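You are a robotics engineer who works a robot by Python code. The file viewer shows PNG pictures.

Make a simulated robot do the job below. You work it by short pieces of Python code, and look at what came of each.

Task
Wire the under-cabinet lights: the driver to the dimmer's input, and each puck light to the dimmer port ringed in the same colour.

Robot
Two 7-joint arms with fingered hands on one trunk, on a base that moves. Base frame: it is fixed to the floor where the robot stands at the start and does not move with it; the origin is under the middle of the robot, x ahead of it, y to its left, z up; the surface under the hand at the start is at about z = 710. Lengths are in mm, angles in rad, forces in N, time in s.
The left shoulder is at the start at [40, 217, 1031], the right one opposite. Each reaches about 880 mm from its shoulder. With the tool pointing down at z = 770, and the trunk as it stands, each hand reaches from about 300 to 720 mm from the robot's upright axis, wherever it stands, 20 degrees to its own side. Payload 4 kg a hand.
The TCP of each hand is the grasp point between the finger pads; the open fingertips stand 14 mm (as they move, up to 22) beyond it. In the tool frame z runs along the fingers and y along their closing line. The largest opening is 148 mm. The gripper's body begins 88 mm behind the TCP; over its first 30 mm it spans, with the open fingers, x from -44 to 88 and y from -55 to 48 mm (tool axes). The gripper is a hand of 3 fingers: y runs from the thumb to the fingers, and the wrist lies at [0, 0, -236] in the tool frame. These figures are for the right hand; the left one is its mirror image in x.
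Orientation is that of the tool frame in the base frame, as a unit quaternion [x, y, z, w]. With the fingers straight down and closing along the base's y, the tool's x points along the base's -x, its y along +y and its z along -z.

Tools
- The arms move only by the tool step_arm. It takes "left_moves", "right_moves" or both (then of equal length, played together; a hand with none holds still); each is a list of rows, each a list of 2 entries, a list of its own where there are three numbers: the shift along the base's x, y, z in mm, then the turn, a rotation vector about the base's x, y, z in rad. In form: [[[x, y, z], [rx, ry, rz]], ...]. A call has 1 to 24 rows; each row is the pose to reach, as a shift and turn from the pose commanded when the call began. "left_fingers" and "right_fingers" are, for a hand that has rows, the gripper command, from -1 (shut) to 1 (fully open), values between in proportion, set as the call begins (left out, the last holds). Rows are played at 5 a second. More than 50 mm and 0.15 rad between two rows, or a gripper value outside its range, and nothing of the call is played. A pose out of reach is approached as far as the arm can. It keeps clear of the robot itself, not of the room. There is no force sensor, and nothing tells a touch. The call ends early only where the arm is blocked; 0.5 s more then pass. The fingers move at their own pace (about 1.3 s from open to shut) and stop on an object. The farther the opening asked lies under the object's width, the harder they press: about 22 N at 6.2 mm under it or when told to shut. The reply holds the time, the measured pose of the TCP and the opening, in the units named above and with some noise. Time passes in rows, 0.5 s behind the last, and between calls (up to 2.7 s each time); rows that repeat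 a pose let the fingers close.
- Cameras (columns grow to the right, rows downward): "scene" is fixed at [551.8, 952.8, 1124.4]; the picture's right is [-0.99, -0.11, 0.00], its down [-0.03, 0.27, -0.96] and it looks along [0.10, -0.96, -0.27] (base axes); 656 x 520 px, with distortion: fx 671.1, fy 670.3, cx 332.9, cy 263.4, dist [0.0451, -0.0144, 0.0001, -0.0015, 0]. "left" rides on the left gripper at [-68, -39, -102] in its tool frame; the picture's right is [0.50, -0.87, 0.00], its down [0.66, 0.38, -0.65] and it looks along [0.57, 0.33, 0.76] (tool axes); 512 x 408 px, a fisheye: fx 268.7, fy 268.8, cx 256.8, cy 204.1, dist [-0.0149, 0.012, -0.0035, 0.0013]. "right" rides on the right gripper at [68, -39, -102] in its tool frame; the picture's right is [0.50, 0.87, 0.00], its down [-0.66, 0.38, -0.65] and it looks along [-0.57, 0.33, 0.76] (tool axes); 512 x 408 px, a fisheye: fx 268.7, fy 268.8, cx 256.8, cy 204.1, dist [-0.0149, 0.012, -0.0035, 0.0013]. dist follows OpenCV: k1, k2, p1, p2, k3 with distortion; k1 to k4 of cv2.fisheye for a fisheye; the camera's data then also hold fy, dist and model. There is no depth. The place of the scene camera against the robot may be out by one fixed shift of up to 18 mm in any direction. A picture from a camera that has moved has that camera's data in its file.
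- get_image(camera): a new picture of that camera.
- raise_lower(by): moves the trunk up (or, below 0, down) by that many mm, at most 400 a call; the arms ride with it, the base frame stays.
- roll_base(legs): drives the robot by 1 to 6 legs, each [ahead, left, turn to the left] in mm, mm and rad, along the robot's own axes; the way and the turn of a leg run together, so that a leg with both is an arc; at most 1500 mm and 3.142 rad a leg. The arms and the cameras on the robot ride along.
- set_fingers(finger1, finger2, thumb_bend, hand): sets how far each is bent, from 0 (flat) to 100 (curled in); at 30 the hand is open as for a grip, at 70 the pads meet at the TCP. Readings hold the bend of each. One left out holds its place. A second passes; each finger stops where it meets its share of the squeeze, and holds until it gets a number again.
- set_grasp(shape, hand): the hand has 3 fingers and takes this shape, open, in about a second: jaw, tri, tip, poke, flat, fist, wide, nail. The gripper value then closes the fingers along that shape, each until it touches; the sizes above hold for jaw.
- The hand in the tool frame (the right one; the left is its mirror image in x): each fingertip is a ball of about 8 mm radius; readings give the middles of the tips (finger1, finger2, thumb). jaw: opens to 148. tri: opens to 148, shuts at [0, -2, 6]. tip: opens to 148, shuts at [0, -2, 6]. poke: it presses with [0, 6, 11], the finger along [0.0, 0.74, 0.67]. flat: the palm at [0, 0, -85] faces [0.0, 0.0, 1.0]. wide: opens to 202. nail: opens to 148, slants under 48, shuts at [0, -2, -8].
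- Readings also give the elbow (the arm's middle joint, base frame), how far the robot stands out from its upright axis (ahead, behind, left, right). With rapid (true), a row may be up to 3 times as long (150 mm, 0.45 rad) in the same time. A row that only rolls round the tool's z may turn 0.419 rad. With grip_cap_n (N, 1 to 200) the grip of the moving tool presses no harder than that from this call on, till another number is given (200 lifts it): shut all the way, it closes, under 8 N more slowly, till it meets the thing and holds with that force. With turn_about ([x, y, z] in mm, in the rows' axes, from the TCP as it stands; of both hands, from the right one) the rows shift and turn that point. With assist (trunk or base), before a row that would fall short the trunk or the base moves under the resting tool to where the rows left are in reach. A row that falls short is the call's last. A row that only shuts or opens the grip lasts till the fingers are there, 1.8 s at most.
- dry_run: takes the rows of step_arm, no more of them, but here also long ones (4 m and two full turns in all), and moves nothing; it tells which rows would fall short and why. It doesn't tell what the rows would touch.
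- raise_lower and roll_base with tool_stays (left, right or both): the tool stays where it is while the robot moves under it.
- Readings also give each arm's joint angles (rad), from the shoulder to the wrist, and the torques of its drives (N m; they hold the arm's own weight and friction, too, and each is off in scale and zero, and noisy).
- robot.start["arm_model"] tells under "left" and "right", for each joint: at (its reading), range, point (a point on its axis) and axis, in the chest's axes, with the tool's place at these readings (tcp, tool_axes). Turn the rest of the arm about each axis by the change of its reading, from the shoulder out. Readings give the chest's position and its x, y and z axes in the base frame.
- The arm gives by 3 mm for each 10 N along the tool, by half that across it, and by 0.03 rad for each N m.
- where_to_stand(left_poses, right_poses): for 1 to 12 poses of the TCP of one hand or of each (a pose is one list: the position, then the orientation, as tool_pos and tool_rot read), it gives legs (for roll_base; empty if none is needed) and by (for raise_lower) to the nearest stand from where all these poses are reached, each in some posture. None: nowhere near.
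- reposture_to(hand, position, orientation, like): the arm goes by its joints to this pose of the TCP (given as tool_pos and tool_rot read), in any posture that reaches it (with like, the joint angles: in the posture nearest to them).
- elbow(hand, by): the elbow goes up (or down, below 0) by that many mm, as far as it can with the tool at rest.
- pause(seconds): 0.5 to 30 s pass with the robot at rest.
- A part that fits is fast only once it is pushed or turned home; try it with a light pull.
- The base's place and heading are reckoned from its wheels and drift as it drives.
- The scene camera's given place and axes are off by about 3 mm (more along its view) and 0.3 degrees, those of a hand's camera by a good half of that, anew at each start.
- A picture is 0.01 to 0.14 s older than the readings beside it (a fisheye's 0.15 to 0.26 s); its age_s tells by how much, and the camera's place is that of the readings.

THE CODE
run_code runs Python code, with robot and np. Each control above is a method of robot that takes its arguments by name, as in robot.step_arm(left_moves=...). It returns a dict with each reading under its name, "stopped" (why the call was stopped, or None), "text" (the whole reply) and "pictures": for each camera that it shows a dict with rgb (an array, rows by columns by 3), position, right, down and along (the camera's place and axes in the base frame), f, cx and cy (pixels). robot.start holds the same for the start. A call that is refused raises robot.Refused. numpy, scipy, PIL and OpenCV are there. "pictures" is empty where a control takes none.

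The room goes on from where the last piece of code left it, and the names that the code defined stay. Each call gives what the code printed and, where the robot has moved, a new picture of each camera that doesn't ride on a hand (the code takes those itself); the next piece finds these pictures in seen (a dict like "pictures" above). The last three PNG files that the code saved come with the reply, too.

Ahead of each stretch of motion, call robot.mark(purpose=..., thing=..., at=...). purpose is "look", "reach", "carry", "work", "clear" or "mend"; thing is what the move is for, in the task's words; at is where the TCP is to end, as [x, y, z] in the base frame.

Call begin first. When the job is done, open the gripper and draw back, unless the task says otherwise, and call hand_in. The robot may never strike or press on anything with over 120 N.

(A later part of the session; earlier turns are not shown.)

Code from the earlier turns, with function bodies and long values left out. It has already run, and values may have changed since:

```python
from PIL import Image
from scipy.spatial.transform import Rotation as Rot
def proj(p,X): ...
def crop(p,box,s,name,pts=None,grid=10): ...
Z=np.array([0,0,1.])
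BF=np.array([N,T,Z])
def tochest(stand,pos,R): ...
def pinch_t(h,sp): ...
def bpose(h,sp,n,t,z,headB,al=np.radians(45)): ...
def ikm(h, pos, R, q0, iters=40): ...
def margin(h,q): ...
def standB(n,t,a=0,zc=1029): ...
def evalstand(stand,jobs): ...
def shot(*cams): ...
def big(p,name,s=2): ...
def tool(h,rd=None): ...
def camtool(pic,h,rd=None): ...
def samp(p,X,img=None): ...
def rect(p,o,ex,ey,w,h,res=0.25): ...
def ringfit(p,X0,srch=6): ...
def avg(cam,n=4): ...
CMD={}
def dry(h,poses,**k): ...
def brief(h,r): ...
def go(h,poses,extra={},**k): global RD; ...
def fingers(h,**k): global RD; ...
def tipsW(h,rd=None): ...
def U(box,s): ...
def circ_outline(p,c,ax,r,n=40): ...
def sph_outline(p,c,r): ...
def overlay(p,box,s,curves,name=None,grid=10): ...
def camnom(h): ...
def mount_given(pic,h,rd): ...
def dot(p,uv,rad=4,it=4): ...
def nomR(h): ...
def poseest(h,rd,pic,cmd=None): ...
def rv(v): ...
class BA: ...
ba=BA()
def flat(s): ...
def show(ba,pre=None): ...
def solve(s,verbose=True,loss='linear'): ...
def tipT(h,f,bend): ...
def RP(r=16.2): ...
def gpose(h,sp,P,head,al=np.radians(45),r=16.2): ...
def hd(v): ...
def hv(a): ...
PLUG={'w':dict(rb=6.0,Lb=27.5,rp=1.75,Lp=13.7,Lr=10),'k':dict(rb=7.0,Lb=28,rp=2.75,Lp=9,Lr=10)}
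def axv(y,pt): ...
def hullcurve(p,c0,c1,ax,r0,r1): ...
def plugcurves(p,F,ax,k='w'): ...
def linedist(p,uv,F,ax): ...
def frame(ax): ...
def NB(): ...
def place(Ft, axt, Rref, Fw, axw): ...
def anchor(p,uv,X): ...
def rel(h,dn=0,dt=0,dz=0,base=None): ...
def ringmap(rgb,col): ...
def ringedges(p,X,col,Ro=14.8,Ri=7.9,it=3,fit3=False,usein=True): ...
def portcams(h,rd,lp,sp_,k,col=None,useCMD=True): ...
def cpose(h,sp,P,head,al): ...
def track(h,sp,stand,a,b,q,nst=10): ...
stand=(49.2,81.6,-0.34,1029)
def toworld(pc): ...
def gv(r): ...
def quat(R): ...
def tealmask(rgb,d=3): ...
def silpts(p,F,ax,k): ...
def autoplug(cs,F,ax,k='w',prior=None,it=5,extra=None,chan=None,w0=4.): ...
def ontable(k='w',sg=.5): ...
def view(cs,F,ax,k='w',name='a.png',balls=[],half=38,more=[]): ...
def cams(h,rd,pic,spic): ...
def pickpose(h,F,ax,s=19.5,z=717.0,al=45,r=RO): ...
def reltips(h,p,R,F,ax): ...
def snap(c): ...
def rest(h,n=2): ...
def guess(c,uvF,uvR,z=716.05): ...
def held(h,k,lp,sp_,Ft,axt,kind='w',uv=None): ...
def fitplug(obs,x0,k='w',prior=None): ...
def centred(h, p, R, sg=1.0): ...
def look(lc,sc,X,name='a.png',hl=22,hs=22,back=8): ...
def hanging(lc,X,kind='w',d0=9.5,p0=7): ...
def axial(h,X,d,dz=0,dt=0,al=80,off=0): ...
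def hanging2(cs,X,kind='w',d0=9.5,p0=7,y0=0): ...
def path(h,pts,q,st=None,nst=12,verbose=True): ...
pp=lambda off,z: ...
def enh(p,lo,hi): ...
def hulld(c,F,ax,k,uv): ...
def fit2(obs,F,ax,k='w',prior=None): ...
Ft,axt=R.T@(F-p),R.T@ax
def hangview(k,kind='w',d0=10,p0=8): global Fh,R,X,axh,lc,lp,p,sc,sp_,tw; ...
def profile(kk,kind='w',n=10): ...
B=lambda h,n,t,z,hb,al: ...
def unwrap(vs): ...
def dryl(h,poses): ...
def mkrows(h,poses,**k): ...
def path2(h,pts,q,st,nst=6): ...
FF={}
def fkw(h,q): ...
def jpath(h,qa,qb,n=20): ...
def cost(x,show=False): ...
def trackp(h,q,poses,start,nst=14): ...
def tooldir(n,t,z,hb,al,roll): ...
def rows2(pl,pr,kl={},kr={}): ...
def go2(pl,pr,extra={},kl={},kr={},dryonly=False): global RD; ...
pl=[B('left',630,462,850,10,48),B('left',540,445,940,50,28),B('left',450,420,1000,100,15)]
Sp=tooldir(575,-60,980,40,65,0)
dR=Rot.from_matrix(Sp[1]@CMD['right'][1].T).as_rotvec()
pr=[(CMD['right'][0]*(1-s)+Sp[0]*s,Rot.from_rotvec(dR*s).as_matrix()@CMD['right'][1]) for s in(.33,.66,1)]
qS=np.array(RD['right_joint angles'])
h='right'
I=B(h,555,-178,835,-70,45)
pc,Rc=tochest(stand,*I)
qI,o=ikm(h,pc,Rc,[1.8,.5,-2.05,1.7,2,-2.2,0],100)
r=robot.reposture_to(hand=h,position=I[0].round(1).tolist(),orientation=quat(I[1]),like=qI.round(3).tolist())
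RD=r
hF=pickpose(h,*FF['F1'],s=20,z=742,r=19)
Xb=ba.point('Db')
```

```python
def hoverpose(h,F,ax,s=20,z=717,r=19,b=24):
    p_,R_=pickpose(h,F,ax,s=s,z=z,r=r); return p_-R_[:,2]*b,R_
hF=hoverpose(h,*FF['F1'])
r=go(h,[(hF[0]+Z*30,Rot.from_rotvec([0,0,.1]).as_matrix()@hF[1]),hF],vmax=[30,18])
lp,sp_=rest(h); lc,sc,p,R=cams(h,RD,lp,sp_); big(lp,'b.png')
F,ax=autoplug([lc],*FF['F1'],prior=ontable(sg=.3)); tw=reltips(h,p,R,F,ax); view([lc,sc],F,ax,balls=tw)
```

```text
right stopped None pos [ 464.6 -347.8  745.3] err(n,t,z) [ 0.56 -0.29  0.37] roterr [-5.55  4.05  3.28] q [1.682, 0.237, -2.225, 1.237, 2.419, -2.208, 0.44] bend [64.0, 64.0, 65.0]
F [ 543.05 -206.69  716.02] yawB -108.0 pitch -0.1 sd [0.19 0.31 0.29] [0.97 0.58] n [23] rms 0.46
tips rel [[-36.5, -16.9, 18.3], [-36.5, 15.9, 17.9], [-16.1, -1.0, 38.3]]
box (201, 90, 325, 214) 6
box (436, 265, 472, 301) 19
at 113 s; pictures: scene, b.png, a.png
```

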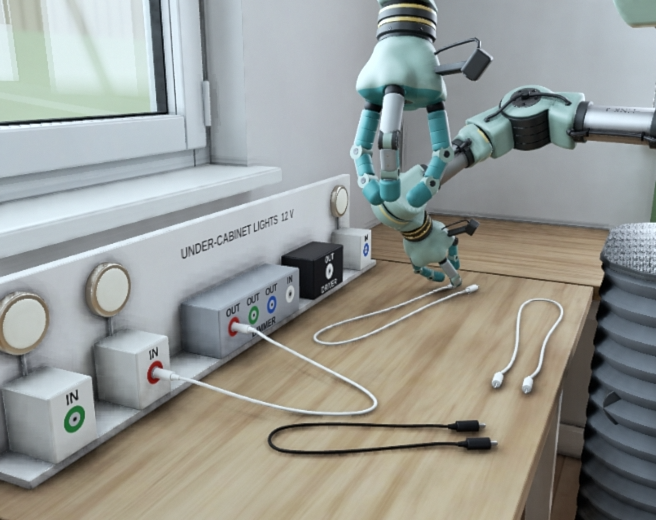

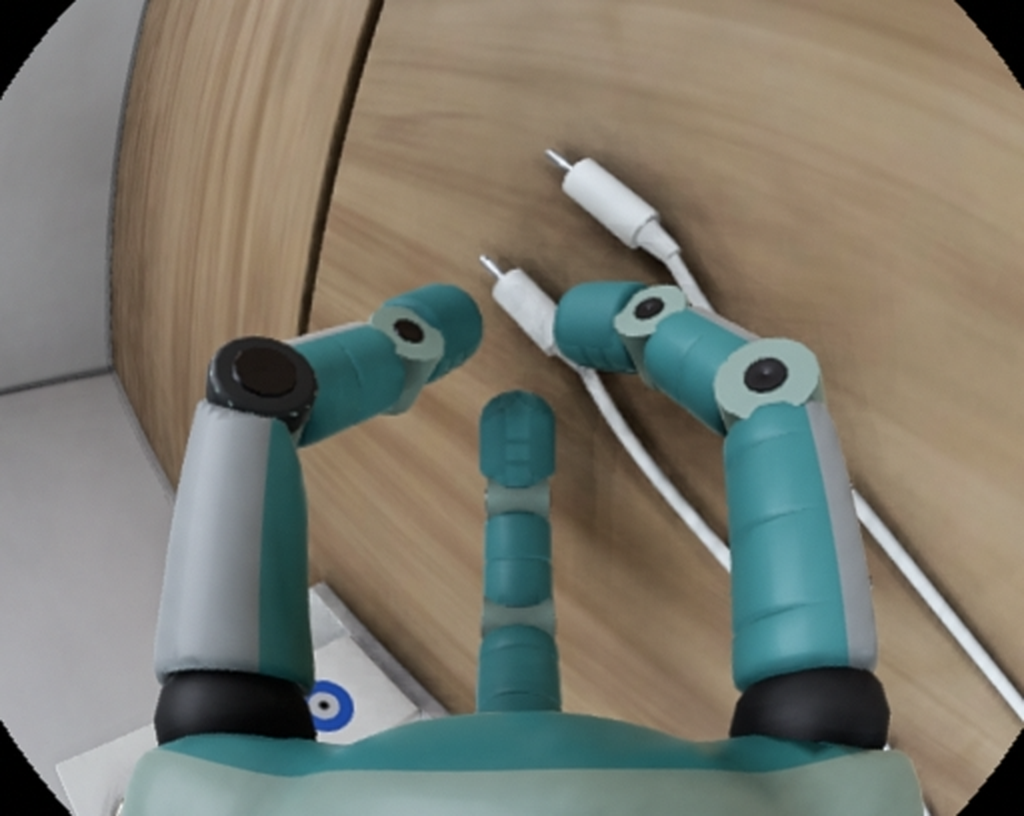

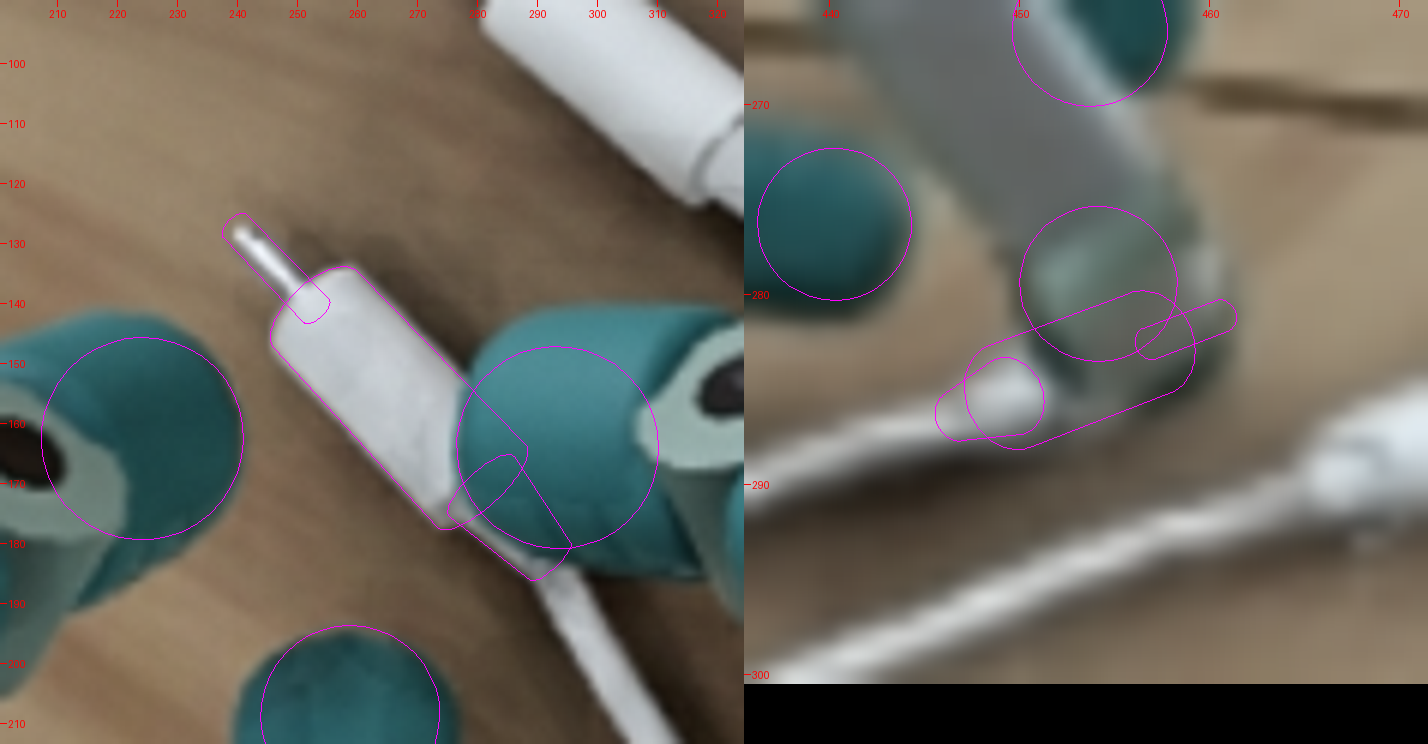

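```python
def descend(h,F,ax,kind='w',s=20.5,z=716.6,r=19):
    global lp,sp_,lc,sc,p,R,tw
    pk=pickpose(h,F,ax,s=s,z=z,r=r)
    go(h,[(pk[0]+Z*6-ax*2,pk[1]),pk],vmax=[12,6])
    lp,sp_=rest(h); lc,sc,p,R=cams(h,RD,lp,sp_)
    F_,a_=autoplug([lc],F,ax,k=kind,prior=ontable(kind,sg=.3)); tw=reltips(h,p,R,F_,a_); view([lc,sc],F_,a_,k=kind,balls=tw); return F_,a_
F,ax=descend(h,F,ax)
```

```text
right stopped None pos [ 455.2 -360.6  728. ] err(n,t,z) [ 0.28 -0.08  0.44] roterr [-5.55  4.04  1.34] q [1.653, 0.272, -2.222, 1.253, 2.361, -2.178, 0.428] bend [65.0, 65.0, 65.0]
F [ 542.08 -206.78  715.97] yawB -109.2 pitch -0.0 sd [0.24 0.27 0.3 ] [1.22 0.57] n [21] rms 0.63
tips rel [[-19.5, -15.3, 2.6], [-19.8, 16.7, 2.1], [-0.8, 0.2, 21.4]]
box (192, 100, 334, 242) 5
box (436, 265, 472, 301) 19
at 114 s; pictures: scene, a.png
```

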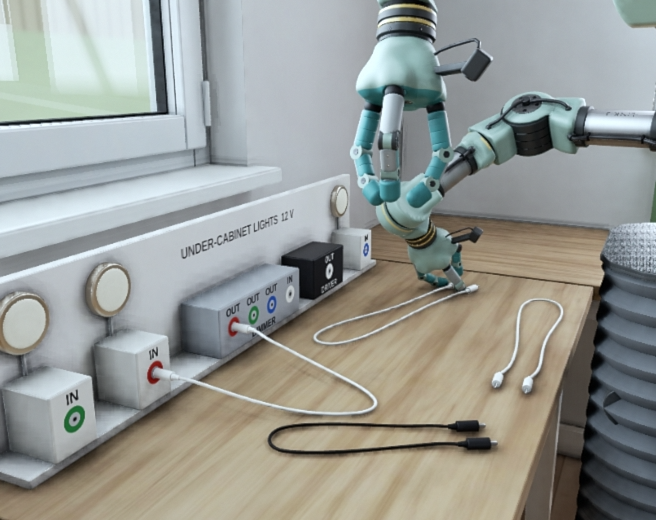

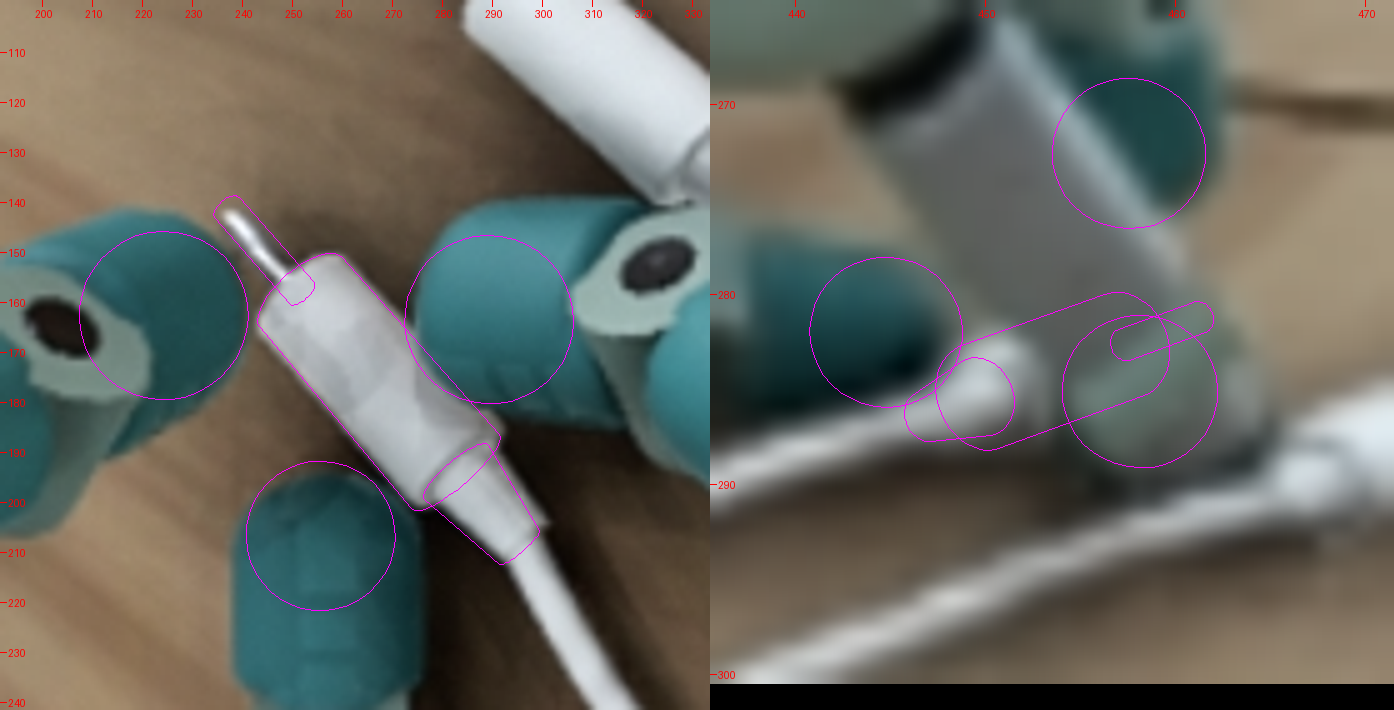

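```python
def pinch(h,F,ax,kind='w',b=68,tb=65):
    global lp,sp_,lc,sc,p,R,tw,Ft,axt
    fingers(h,finger1=b,finger2=b,thumb_bend=tb)
    lp,sp_=rest(h); lc,sc,p,R=cams(h,RD,lp,sp_)
    F_,a_=autoplug([lc],F,ax,k=kind,prior=lambda x:np.r_[ontable(kind,sg=.5)(x),(x[:2]-F[:2])/2,((x[3]-hd(ax)+np.pi)%(2*np.pi)-np.pi)/.1]); tw=reltips(h,p,R,F_,a_); view([lc,sc],F_,a_,k=kind)
    Ft=R.T@(F_-p); axt=R.T@a_; print(Ft,axt); return F_,a_
F,ax=pinch(h,F,ax,tb=66)
```

```text
[67.0, 67.0, 66.0] [[10.7, 6.0, 6.6], [-12.1, 4.7, 6.4], [-0.9, -15.7, 6.4]] None
F [ 542.37 -209.52  716.2 ] yawB -112.9 pitch -0.0 sd [0.41 0.49 0.53] [2.54 0.57] n [8] rms 0.45
tips rel [[-19.3, -11.7, 3.1], [-20.5, 11.1, 4.1], [-5.2, 1.2, 18.6]]
box (189, 99, 329, 239) 5
box (436, 265, 472, 301) 19
[ 0.7  -6.12 23.13] [ 0.09 -0.7   0.71]
at 115 s; pictures: scene, a.png
```

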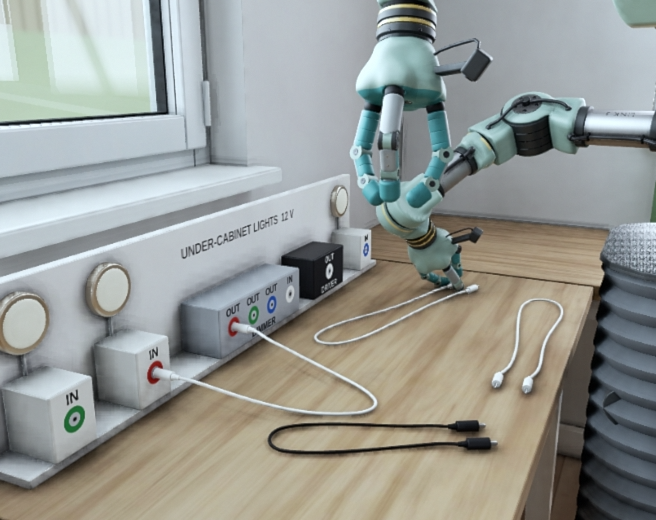

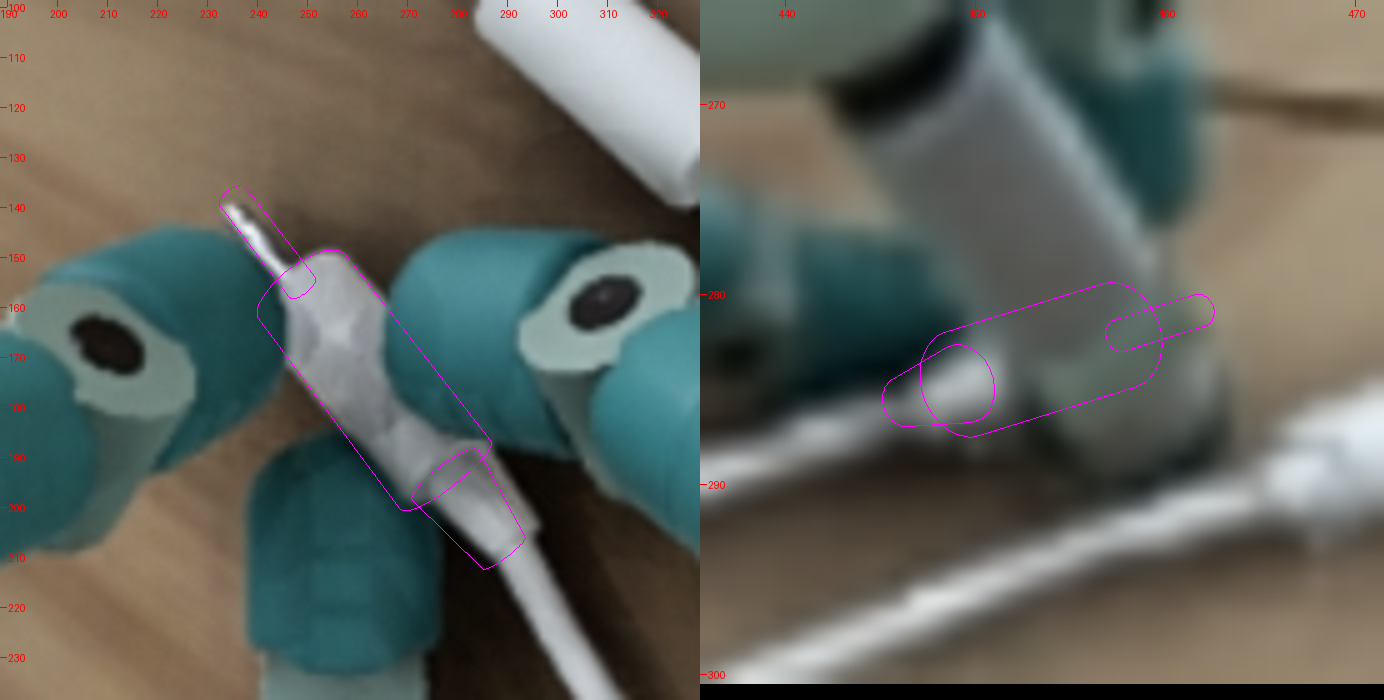

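```python
k='Db'; X=ba.point(k); Ft0=np.array([-.3,-7,22.7]); axt0=np.array([0,-.73,.683]); p0,R0=CMD[h]
pre=place(Ft0,axt0,B(h,700,183,762,0,45)[1],X-NB()*(14+11),NB())
poses=[(p0+Z*10,R0),B(h,555,-178,765,-98,45),B(h,585,-40,815,-50,45),B(h,600,130,800,-12,45),(pre[0]-NB()*45+Z*4-np.cross(Z,NB())*3,pre[1]),pre]
kw=dict(vmax=[9,24,40,40,34,20],wmax=.12)
r=dry(h,poses,**kw)
if 'every row' in r['text'] and len(mkrows(h,poses,**kw))<=24:
    robot.mark(purpose='carry',thing="plug to the dimmer's blue port",at=pre[0].round().tolist())
    r=go(h,poses,**kw)
    lp,sp_=rest(h); lp=avg(h,3); sp_=avg('scene',6)
    lc,sc,p,R,X,F,ax=held(h,k,lp,sp_,Ft0,axt0)
    crop(enh(lp,50,230),(210,115,305,215),10,'b.png',grid=5); crop(enh(sp_,50,230),(255,285,305,325),18,'c.png',grid=5)
```

```text
23 every row is in reach
right fingertips at the last pose, as now bent (base frame): [[717.0, -68.0, 765.0], [725.0, -47.0, 765.0], [735.0, -62.0, 780.0]]
right stopped None pos [720.3 -56.4 773.9] err(n,t,z) [-0.53  0.63  0.18] roterr [-2.11 -0.98  3.88] q [1.41, -0.052, -1.59, 1.199, 1.136, -1.55, -1.306] bend [66.0, 67.0, 66.0]
ring [220.15 128.14] [14.53  7.6 ] 115 0.08
cam shift [0.05 0.1  0.1 ]
F [716.06 182.91 761.36] yawB -1.6 pitch -1.0 sd [1.33 0.69 1.82] [3.98 4.75] n [9] rms 0.54
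tips rel [[-17.5, -11.0, 1.6], [-18.7, 11.2, 0.9], [-1.7, 3.0, 18.4]]
tip-port [-14.46  -2.46  -0.82]
box (190, 96, 340, 246) 5
box (268, 283, 316, 331) 15
at 121 s; pictures: scene, a.png, b.png, c.png
```

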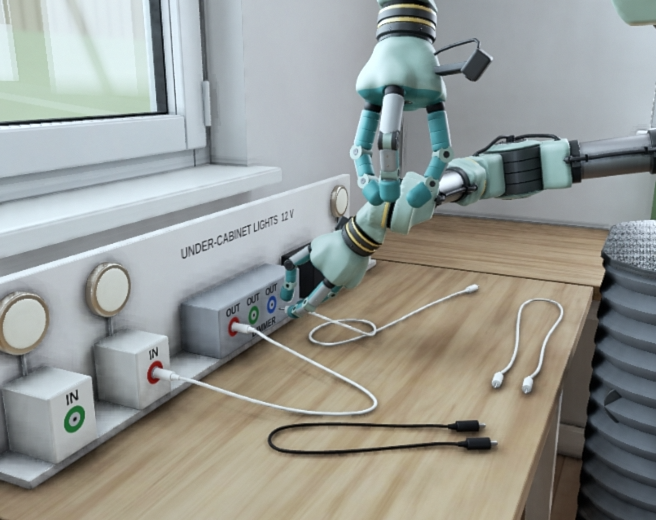

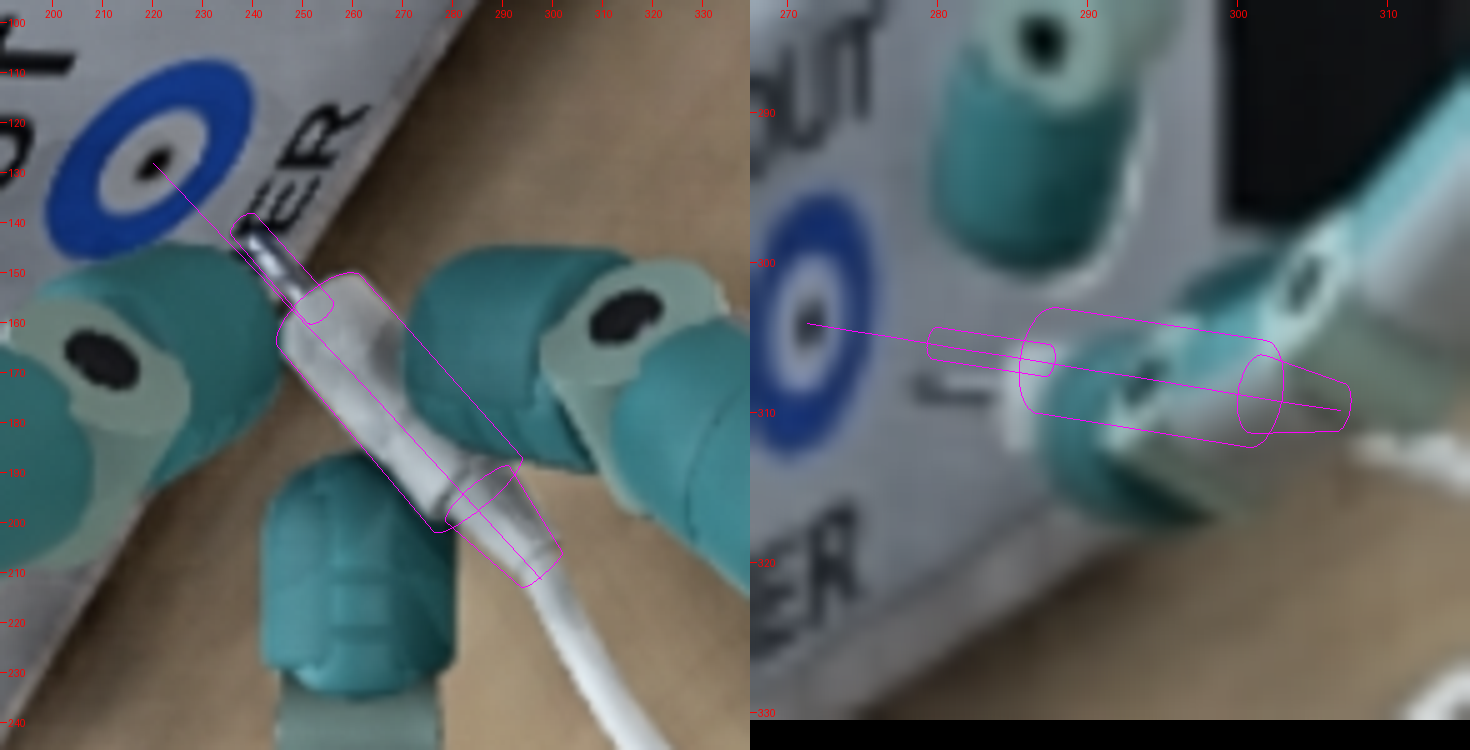

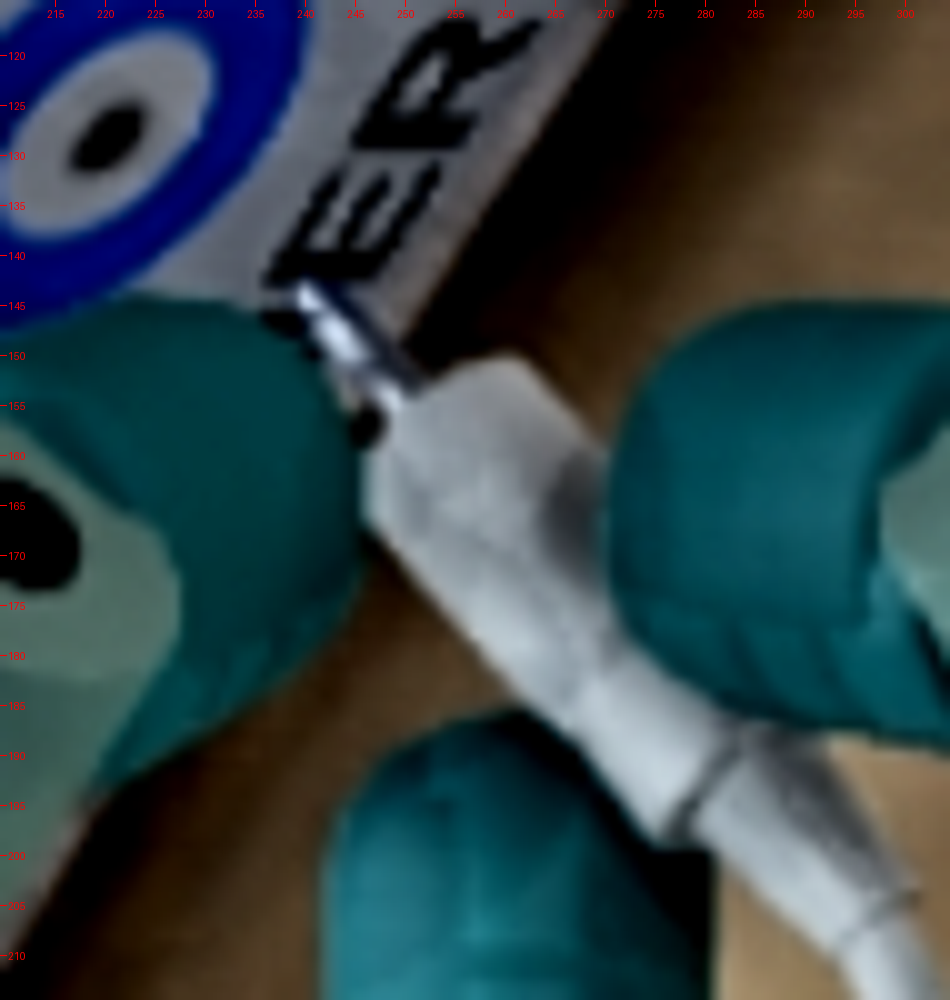

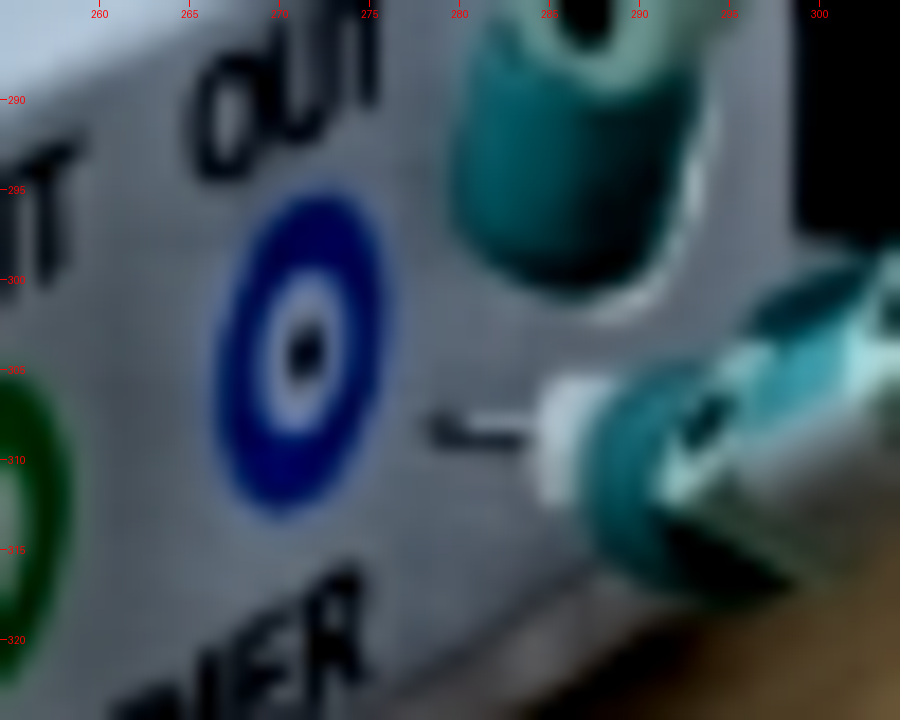

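```python
u=U((210,115),10); v=U((255,285),18)
obs=[(lc,'sil',u(*q),.4) for q in [(385,545),(450,615),(520,690),(540,385),(580,432),(500,355),(440,380),(668,845)]]+[(lc,'e',u(872,918),.7),(lc,'axis',u(340,325),.6),(lc,'axis',u(398,390),.6),(lc,'tip',u(298,278),1)]
obs+=[(sc,'axis',v(450,427),.3),(sc,'axis',v(510,434),.3),(sc,'sil',v(536,440),.3),(sc,'sil',v(585,375),.3),(sc,'sil',v(562,506),.3),(sc,'tip',v(420,423),.6)]
F,ax=fit2(obs,F,ax,prior=centred(h,p,R,2)); print('tip-port',BF@(F+ax*14-X)); tw=reltips(h,p,R,F,ax); Ft,axt=R.T@(F-p),R.T@ax; print(Ft,axt)
view([lc,sc],F,ax,half=36,more=[[X-NB()*s_ for s_ in range(0,70,5)]],balls=tw)
```

```text
F [717.74 185.09 757.89] yawB 1.5 pitch -3.3 sd [0.24 0.12 0.22] [0.87 1.31] res [ 0.9 -0.  -0.7 -0.3 -0.4  0.4 -0.1  0.1  0.7  0.2  1.7  1.2  0.5  0.9
  0.   0.7 -0.8 -1.4 -0.7  0.1  0.6 -0.5  0.2]
tip-port [-12.81   0.49  -4.85]
tips rel [[-20.0, -12.2, 4.2], [-20.1, 10.1, 3.6], [-4.2, 0.9, 21.7]]
[-0.08 -2.88 24.43] [-0.02 -0.69  0.72]
box (199, 105, 329, 235) 5
box (269, 287, 313, 331) 16
at 121 s; pictures: a.png
```

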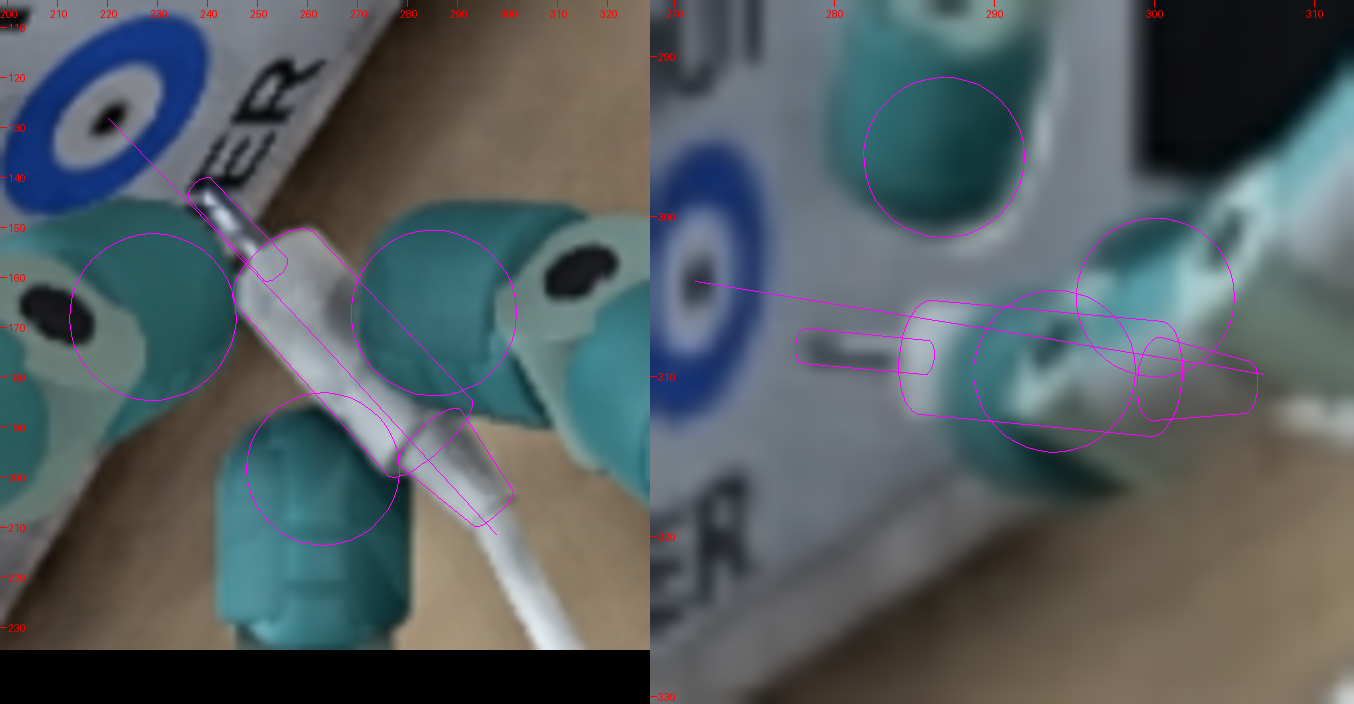

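```python
def aim(h,Ft,axt,X,gap,kind='w',pitch=1.,dt=0,dz=0):
    a=axv(hd(NB()),np.radians(pitch)); tip=X-NB()*gap+Z*dz+np.cross(Z,NB())*dt
    return place(Ft,axt,CMD[h][1],tip-a*PLUG[kind]['Lp'],a)
def check(k,kind='w',half=30,lo=40,hi=230):
    global lp,sp_,lc,sc,p,R,X,F,ax
    lp,sp_=rest(h); lp=avg(h,3); sp_=avg('scene',6)
    lc,sc,p,R,X=portcams(h,RD,lp,sp_,k); F=p+R@Ft; ax=R@axt; print('tip-port',BF@(F+ax*PLUG[kind]['Lp']-X))
    view([enh(lc,lo,hi),enh(sc,lo,hi)],F,ax,k=kind,half=half,more=[[X-NB()*s_ for s_ in range(0,70,5)]])
    a=proj(lc,X-NB()*8).round().astype(int); b=proj(sc,X-NB()*10).round().astype(int)
    i1=crop(enh(lc,lo,hi),(a[0]-30,a[1]-30,a[0]+30,a[1]+30),12,None,grid=5); i2=crop(enh(sc,lo,hi),(b[0]-18,b[1]-18,b[0]+18,b[1]+18),20,None,grid=5)
    W=Image.new('RGB',(1440,720)); W.paste(i1,(0,0)); W.paste(i2,(720,0)); W.save('b.png'); print('b boxes',a-30,12,b-18,20)
r=go(h,[aim(h,Ft,axt,X,2.5)],vmax=8); check(k)
```

```text
right stopped None pos [729.5 -59.2 776.3] err(n,t,z) [-0.11  0.38  0.22] roterr [3.84 3.62 2.64] q [1.4, -0.059, -1.611, 1.194, 1.047, -1.536, -1.251] bend [66.0, 67.0, 66.0]
ring [236.18 139.09] [14.51  7.63] 88 0.07
cam shift [-0.09 -0.27 -0.22]
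tip-port [-2.84  0.18  0.18]
box (210, 116, 318, 224) 6
box (267, 288, 303, 324) 19
b boxes [214 118] 12 [259 287] 20
at 122 s; pictures: scene, a.png, b.png
```

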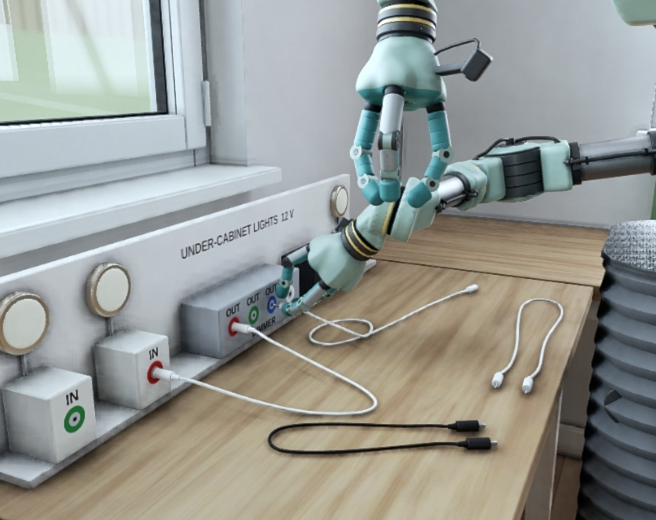

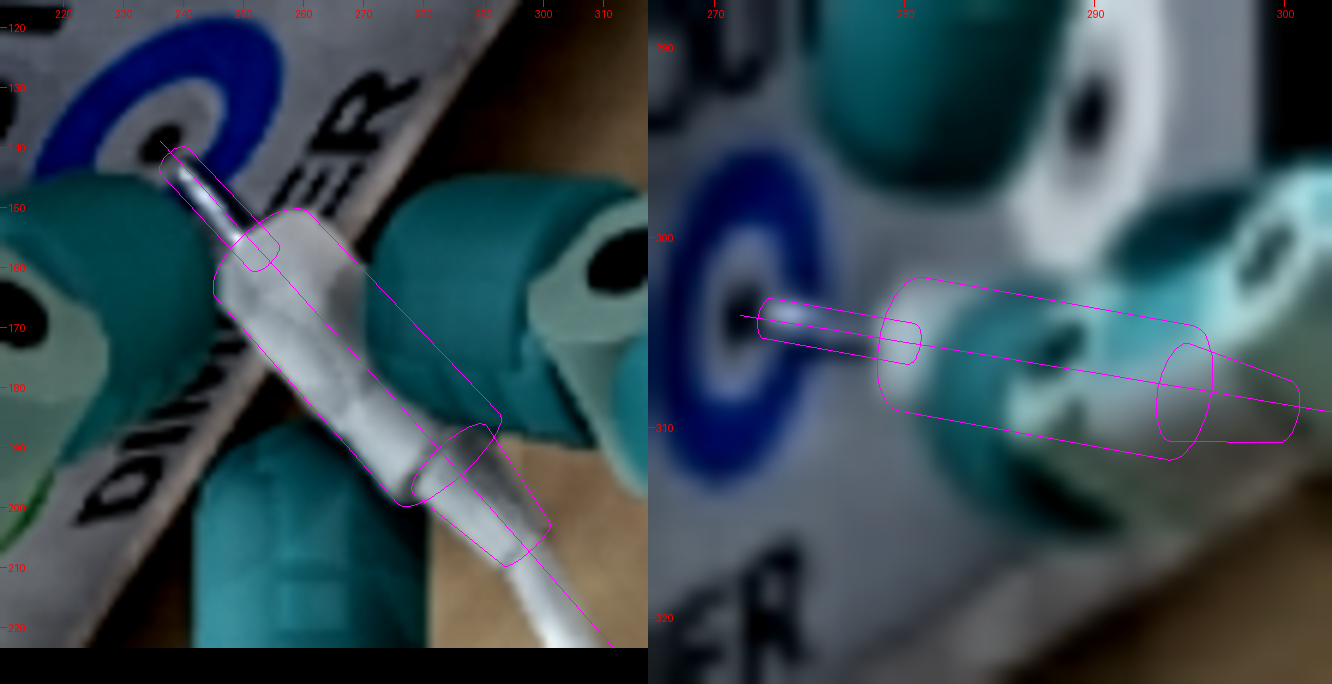

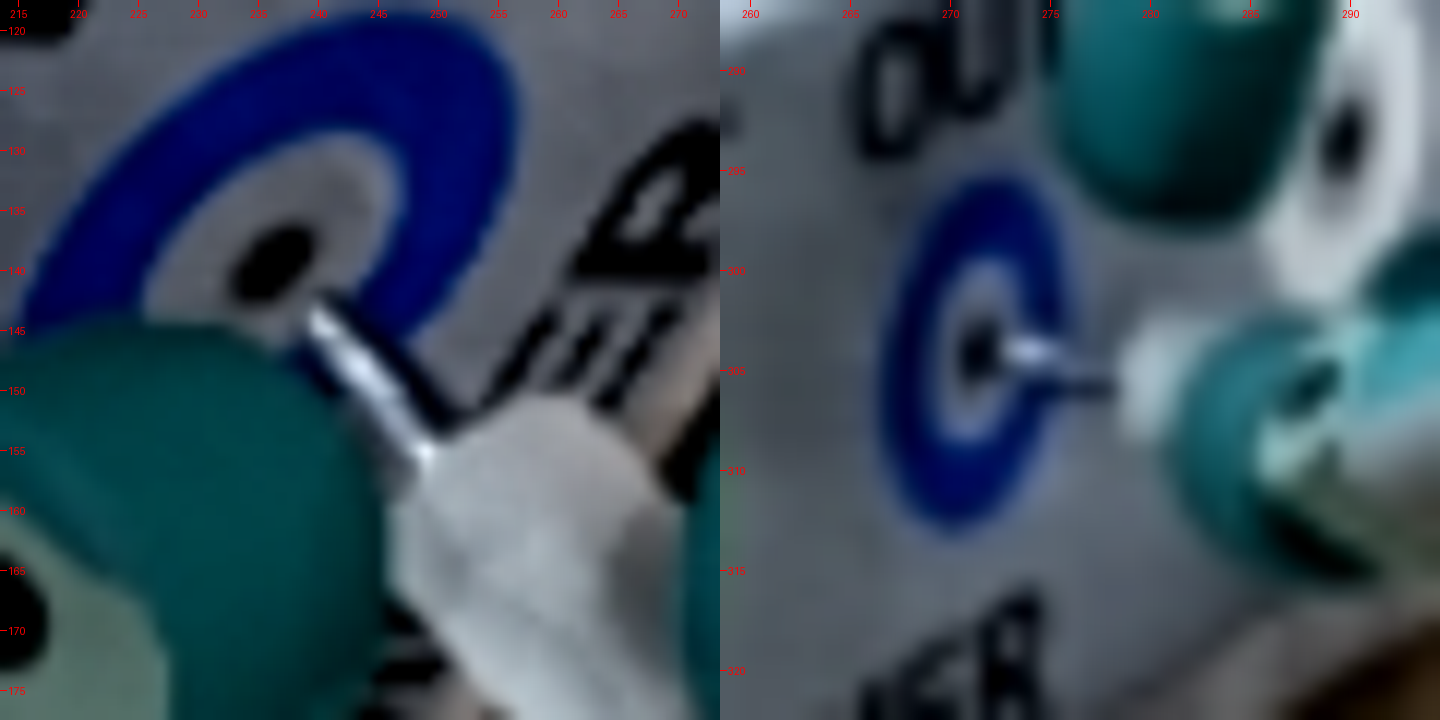

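```python
poses=[rel(h,7.3,0,0)]
robot.mark(purpose='work',thing="plug into the dimmer's blue port",at=poses[-1][0].round().tolist())
r=go(h,poses,vmax=2.5); check(k)
```

```text
right stopped None pos [734.6 -60.4 777.2] err(n,t,z) [-2.2   0.92  1.12] roterr [3.84 3.62 2.64] q [1.401, -0.068, -1.607, 1.157, 1.045, -1.51, -1.279] bend [66.0, 67.0, 66.0]
ring [242.96 145.86] [14.66  7.68] 78 0.15
cam shift [ 0.26 -0.62 -0.18]
tip-port [3.52 0.3  0.44]
box (210, 116, 318, 224) 6
box (264, 287, 300, 323) 19
b boxes [221 125] 12 [259 287] 20
at 123 s; pictures: scene, a.png, b.png
```

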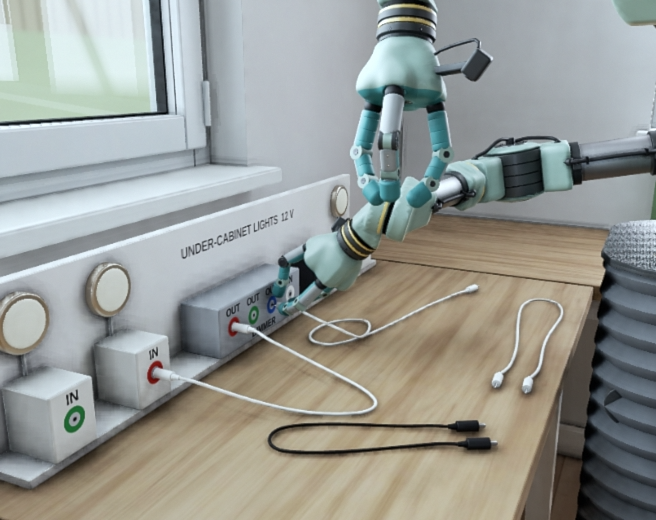

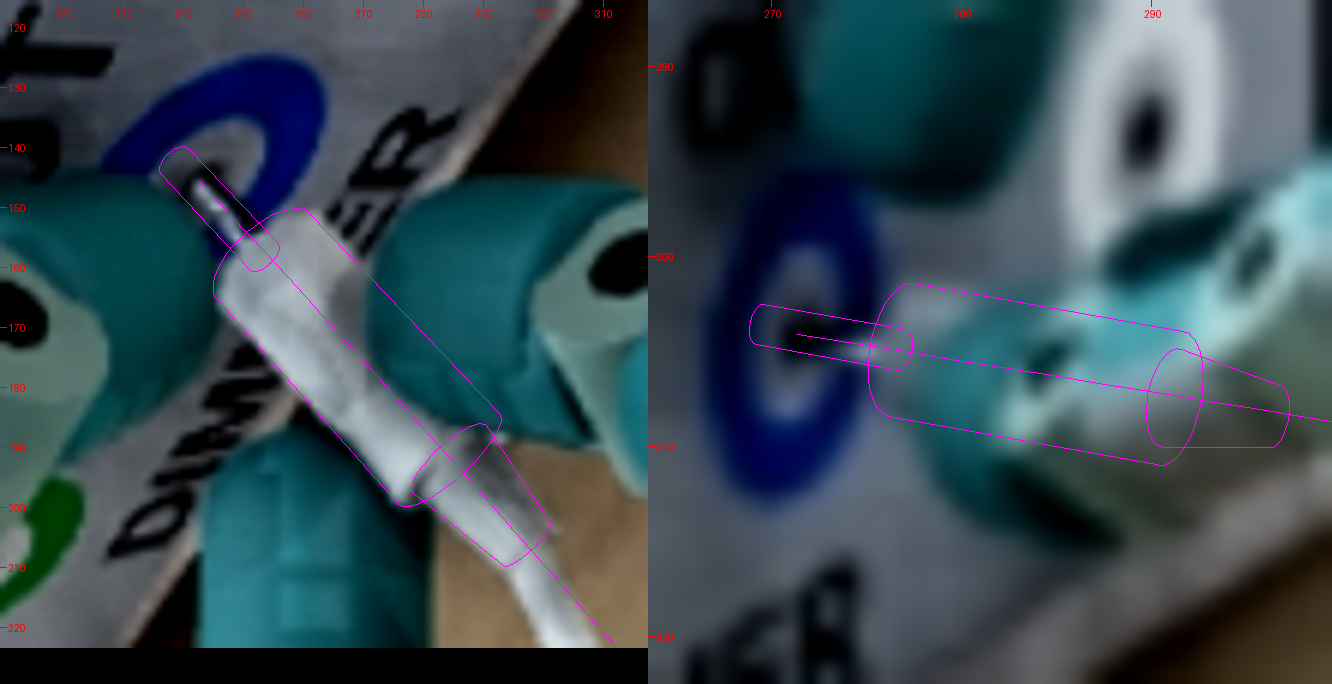

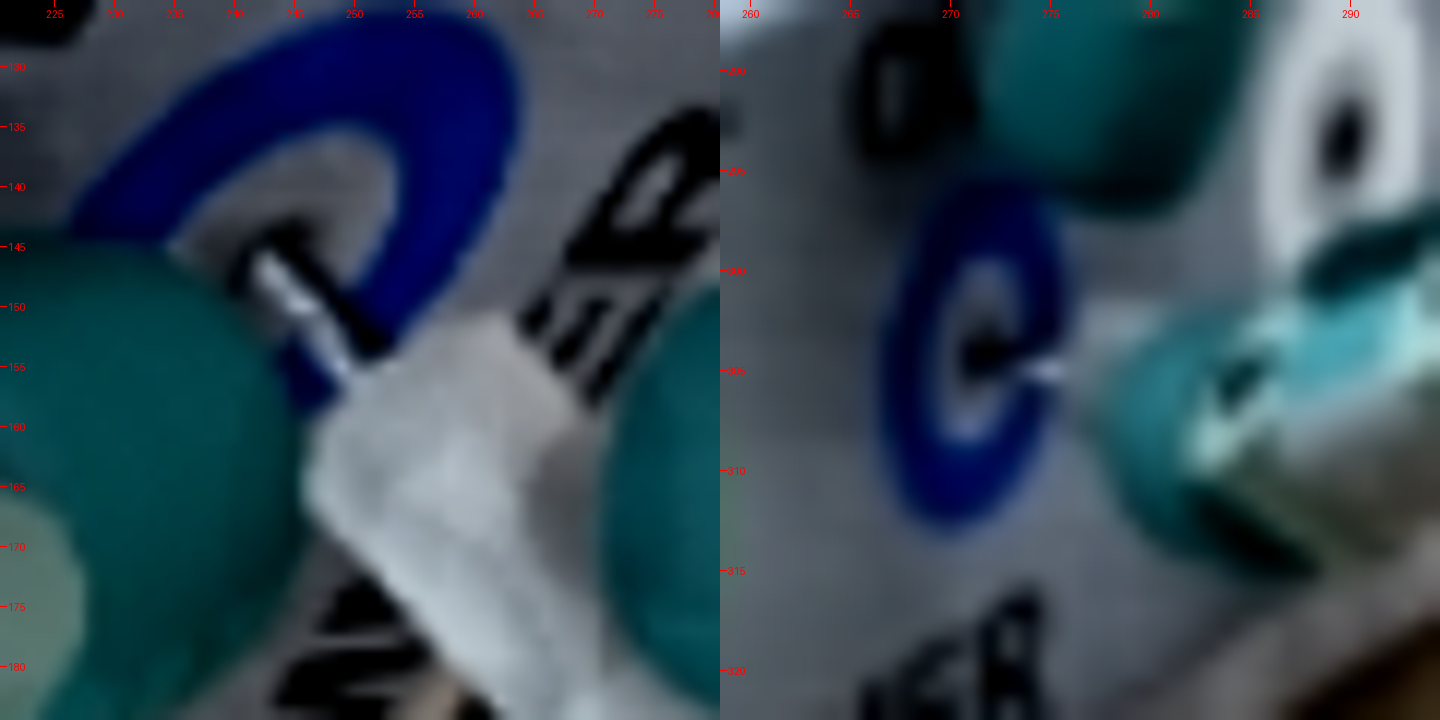

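```python
r=fingers(h,finger1=62,finger2=62)
hangview(k,d0=11.3,p0=8)
```

```text
[62.0, 62.0, 66.0] [[19.4, 11.8, 6.1], [-19.3, 11.4, 5.8], [-0.9, -15.7, 6.4]] None
ring [243.13 147.25] [14.59  7.6 ] 77 0.09
cam shift [0.14 0.11 0.16]
F [736.26 185.38 760.81] yawB -3.1 pitch 7.9 sd [0.4  0.24 0.28] [1.18 1.56] n [7, 6] rms 1.44
pin out 8.340827102337448
tips rel [[-23.4, -20.8, 5.7], [-24.7, 17.9, 6.5], [-2.7, 0.1, 23.1]]
relief end [-43.86   2.34  -6.08] tips [[-33.3, -19.1, 1.3], [-32.6, 19.6, 1.9], [-14.1, 0.8, 21.4]]
box (188, 93, 340, 245) 5
box (255, 282, 305, 332) 14
at 124 s; pictures: scene, a.png
```

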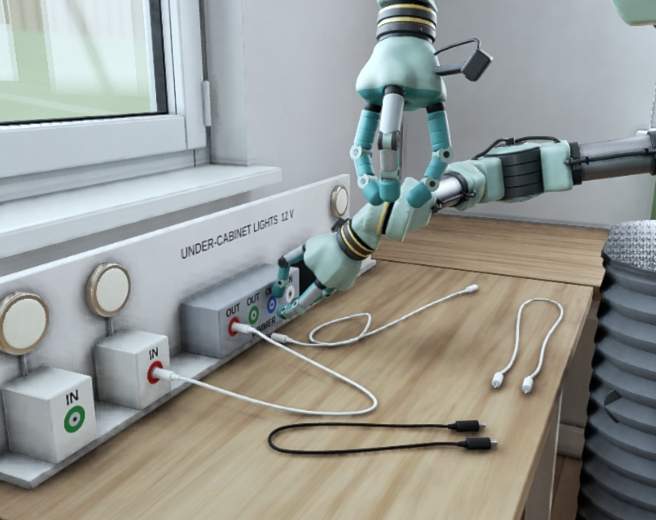

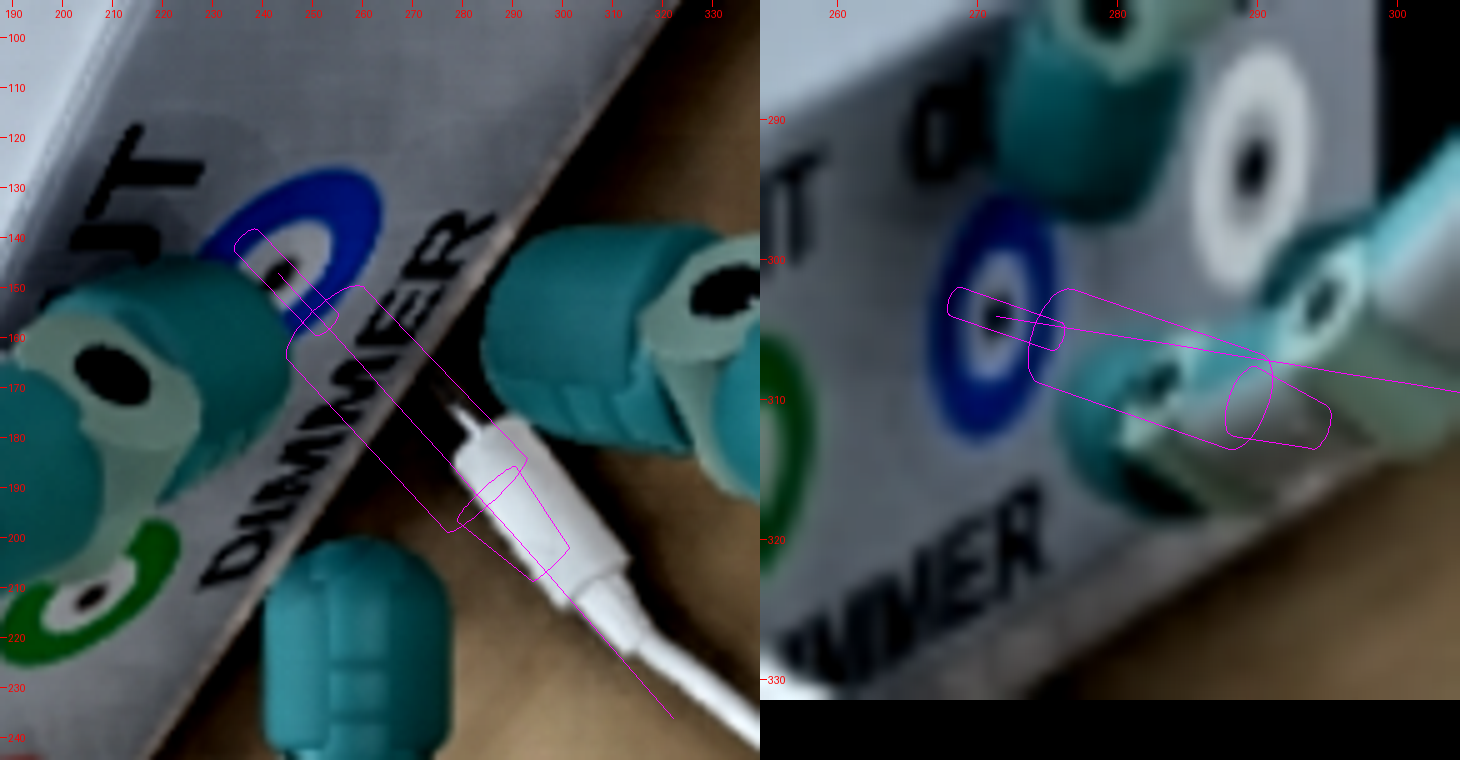

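```python
lc,sc,p,R=cams(h,RD,lp,sp_)
F,ax=guess(lc,(284,181),(307,209)); F,ax=autoplug([lc,sc],F,ax,prior=ontable()); view([lc,sc],F,ax); big(lp,'b.png'); crop(sp_,(240,280,420,380),7,'c.png',grid=10)
```

```text
F [731.3  204.67 716.34] yawB -5.1 pitch -0.0 sd [0.22 0.32 0.25] [1.2  0.54] n [26, 24] rms 0.72
box (239, 138, 345, 244) 7
box (254, 313, 300, 359) 15
at 124 s; pictures: a.png, b.png, c.png
```

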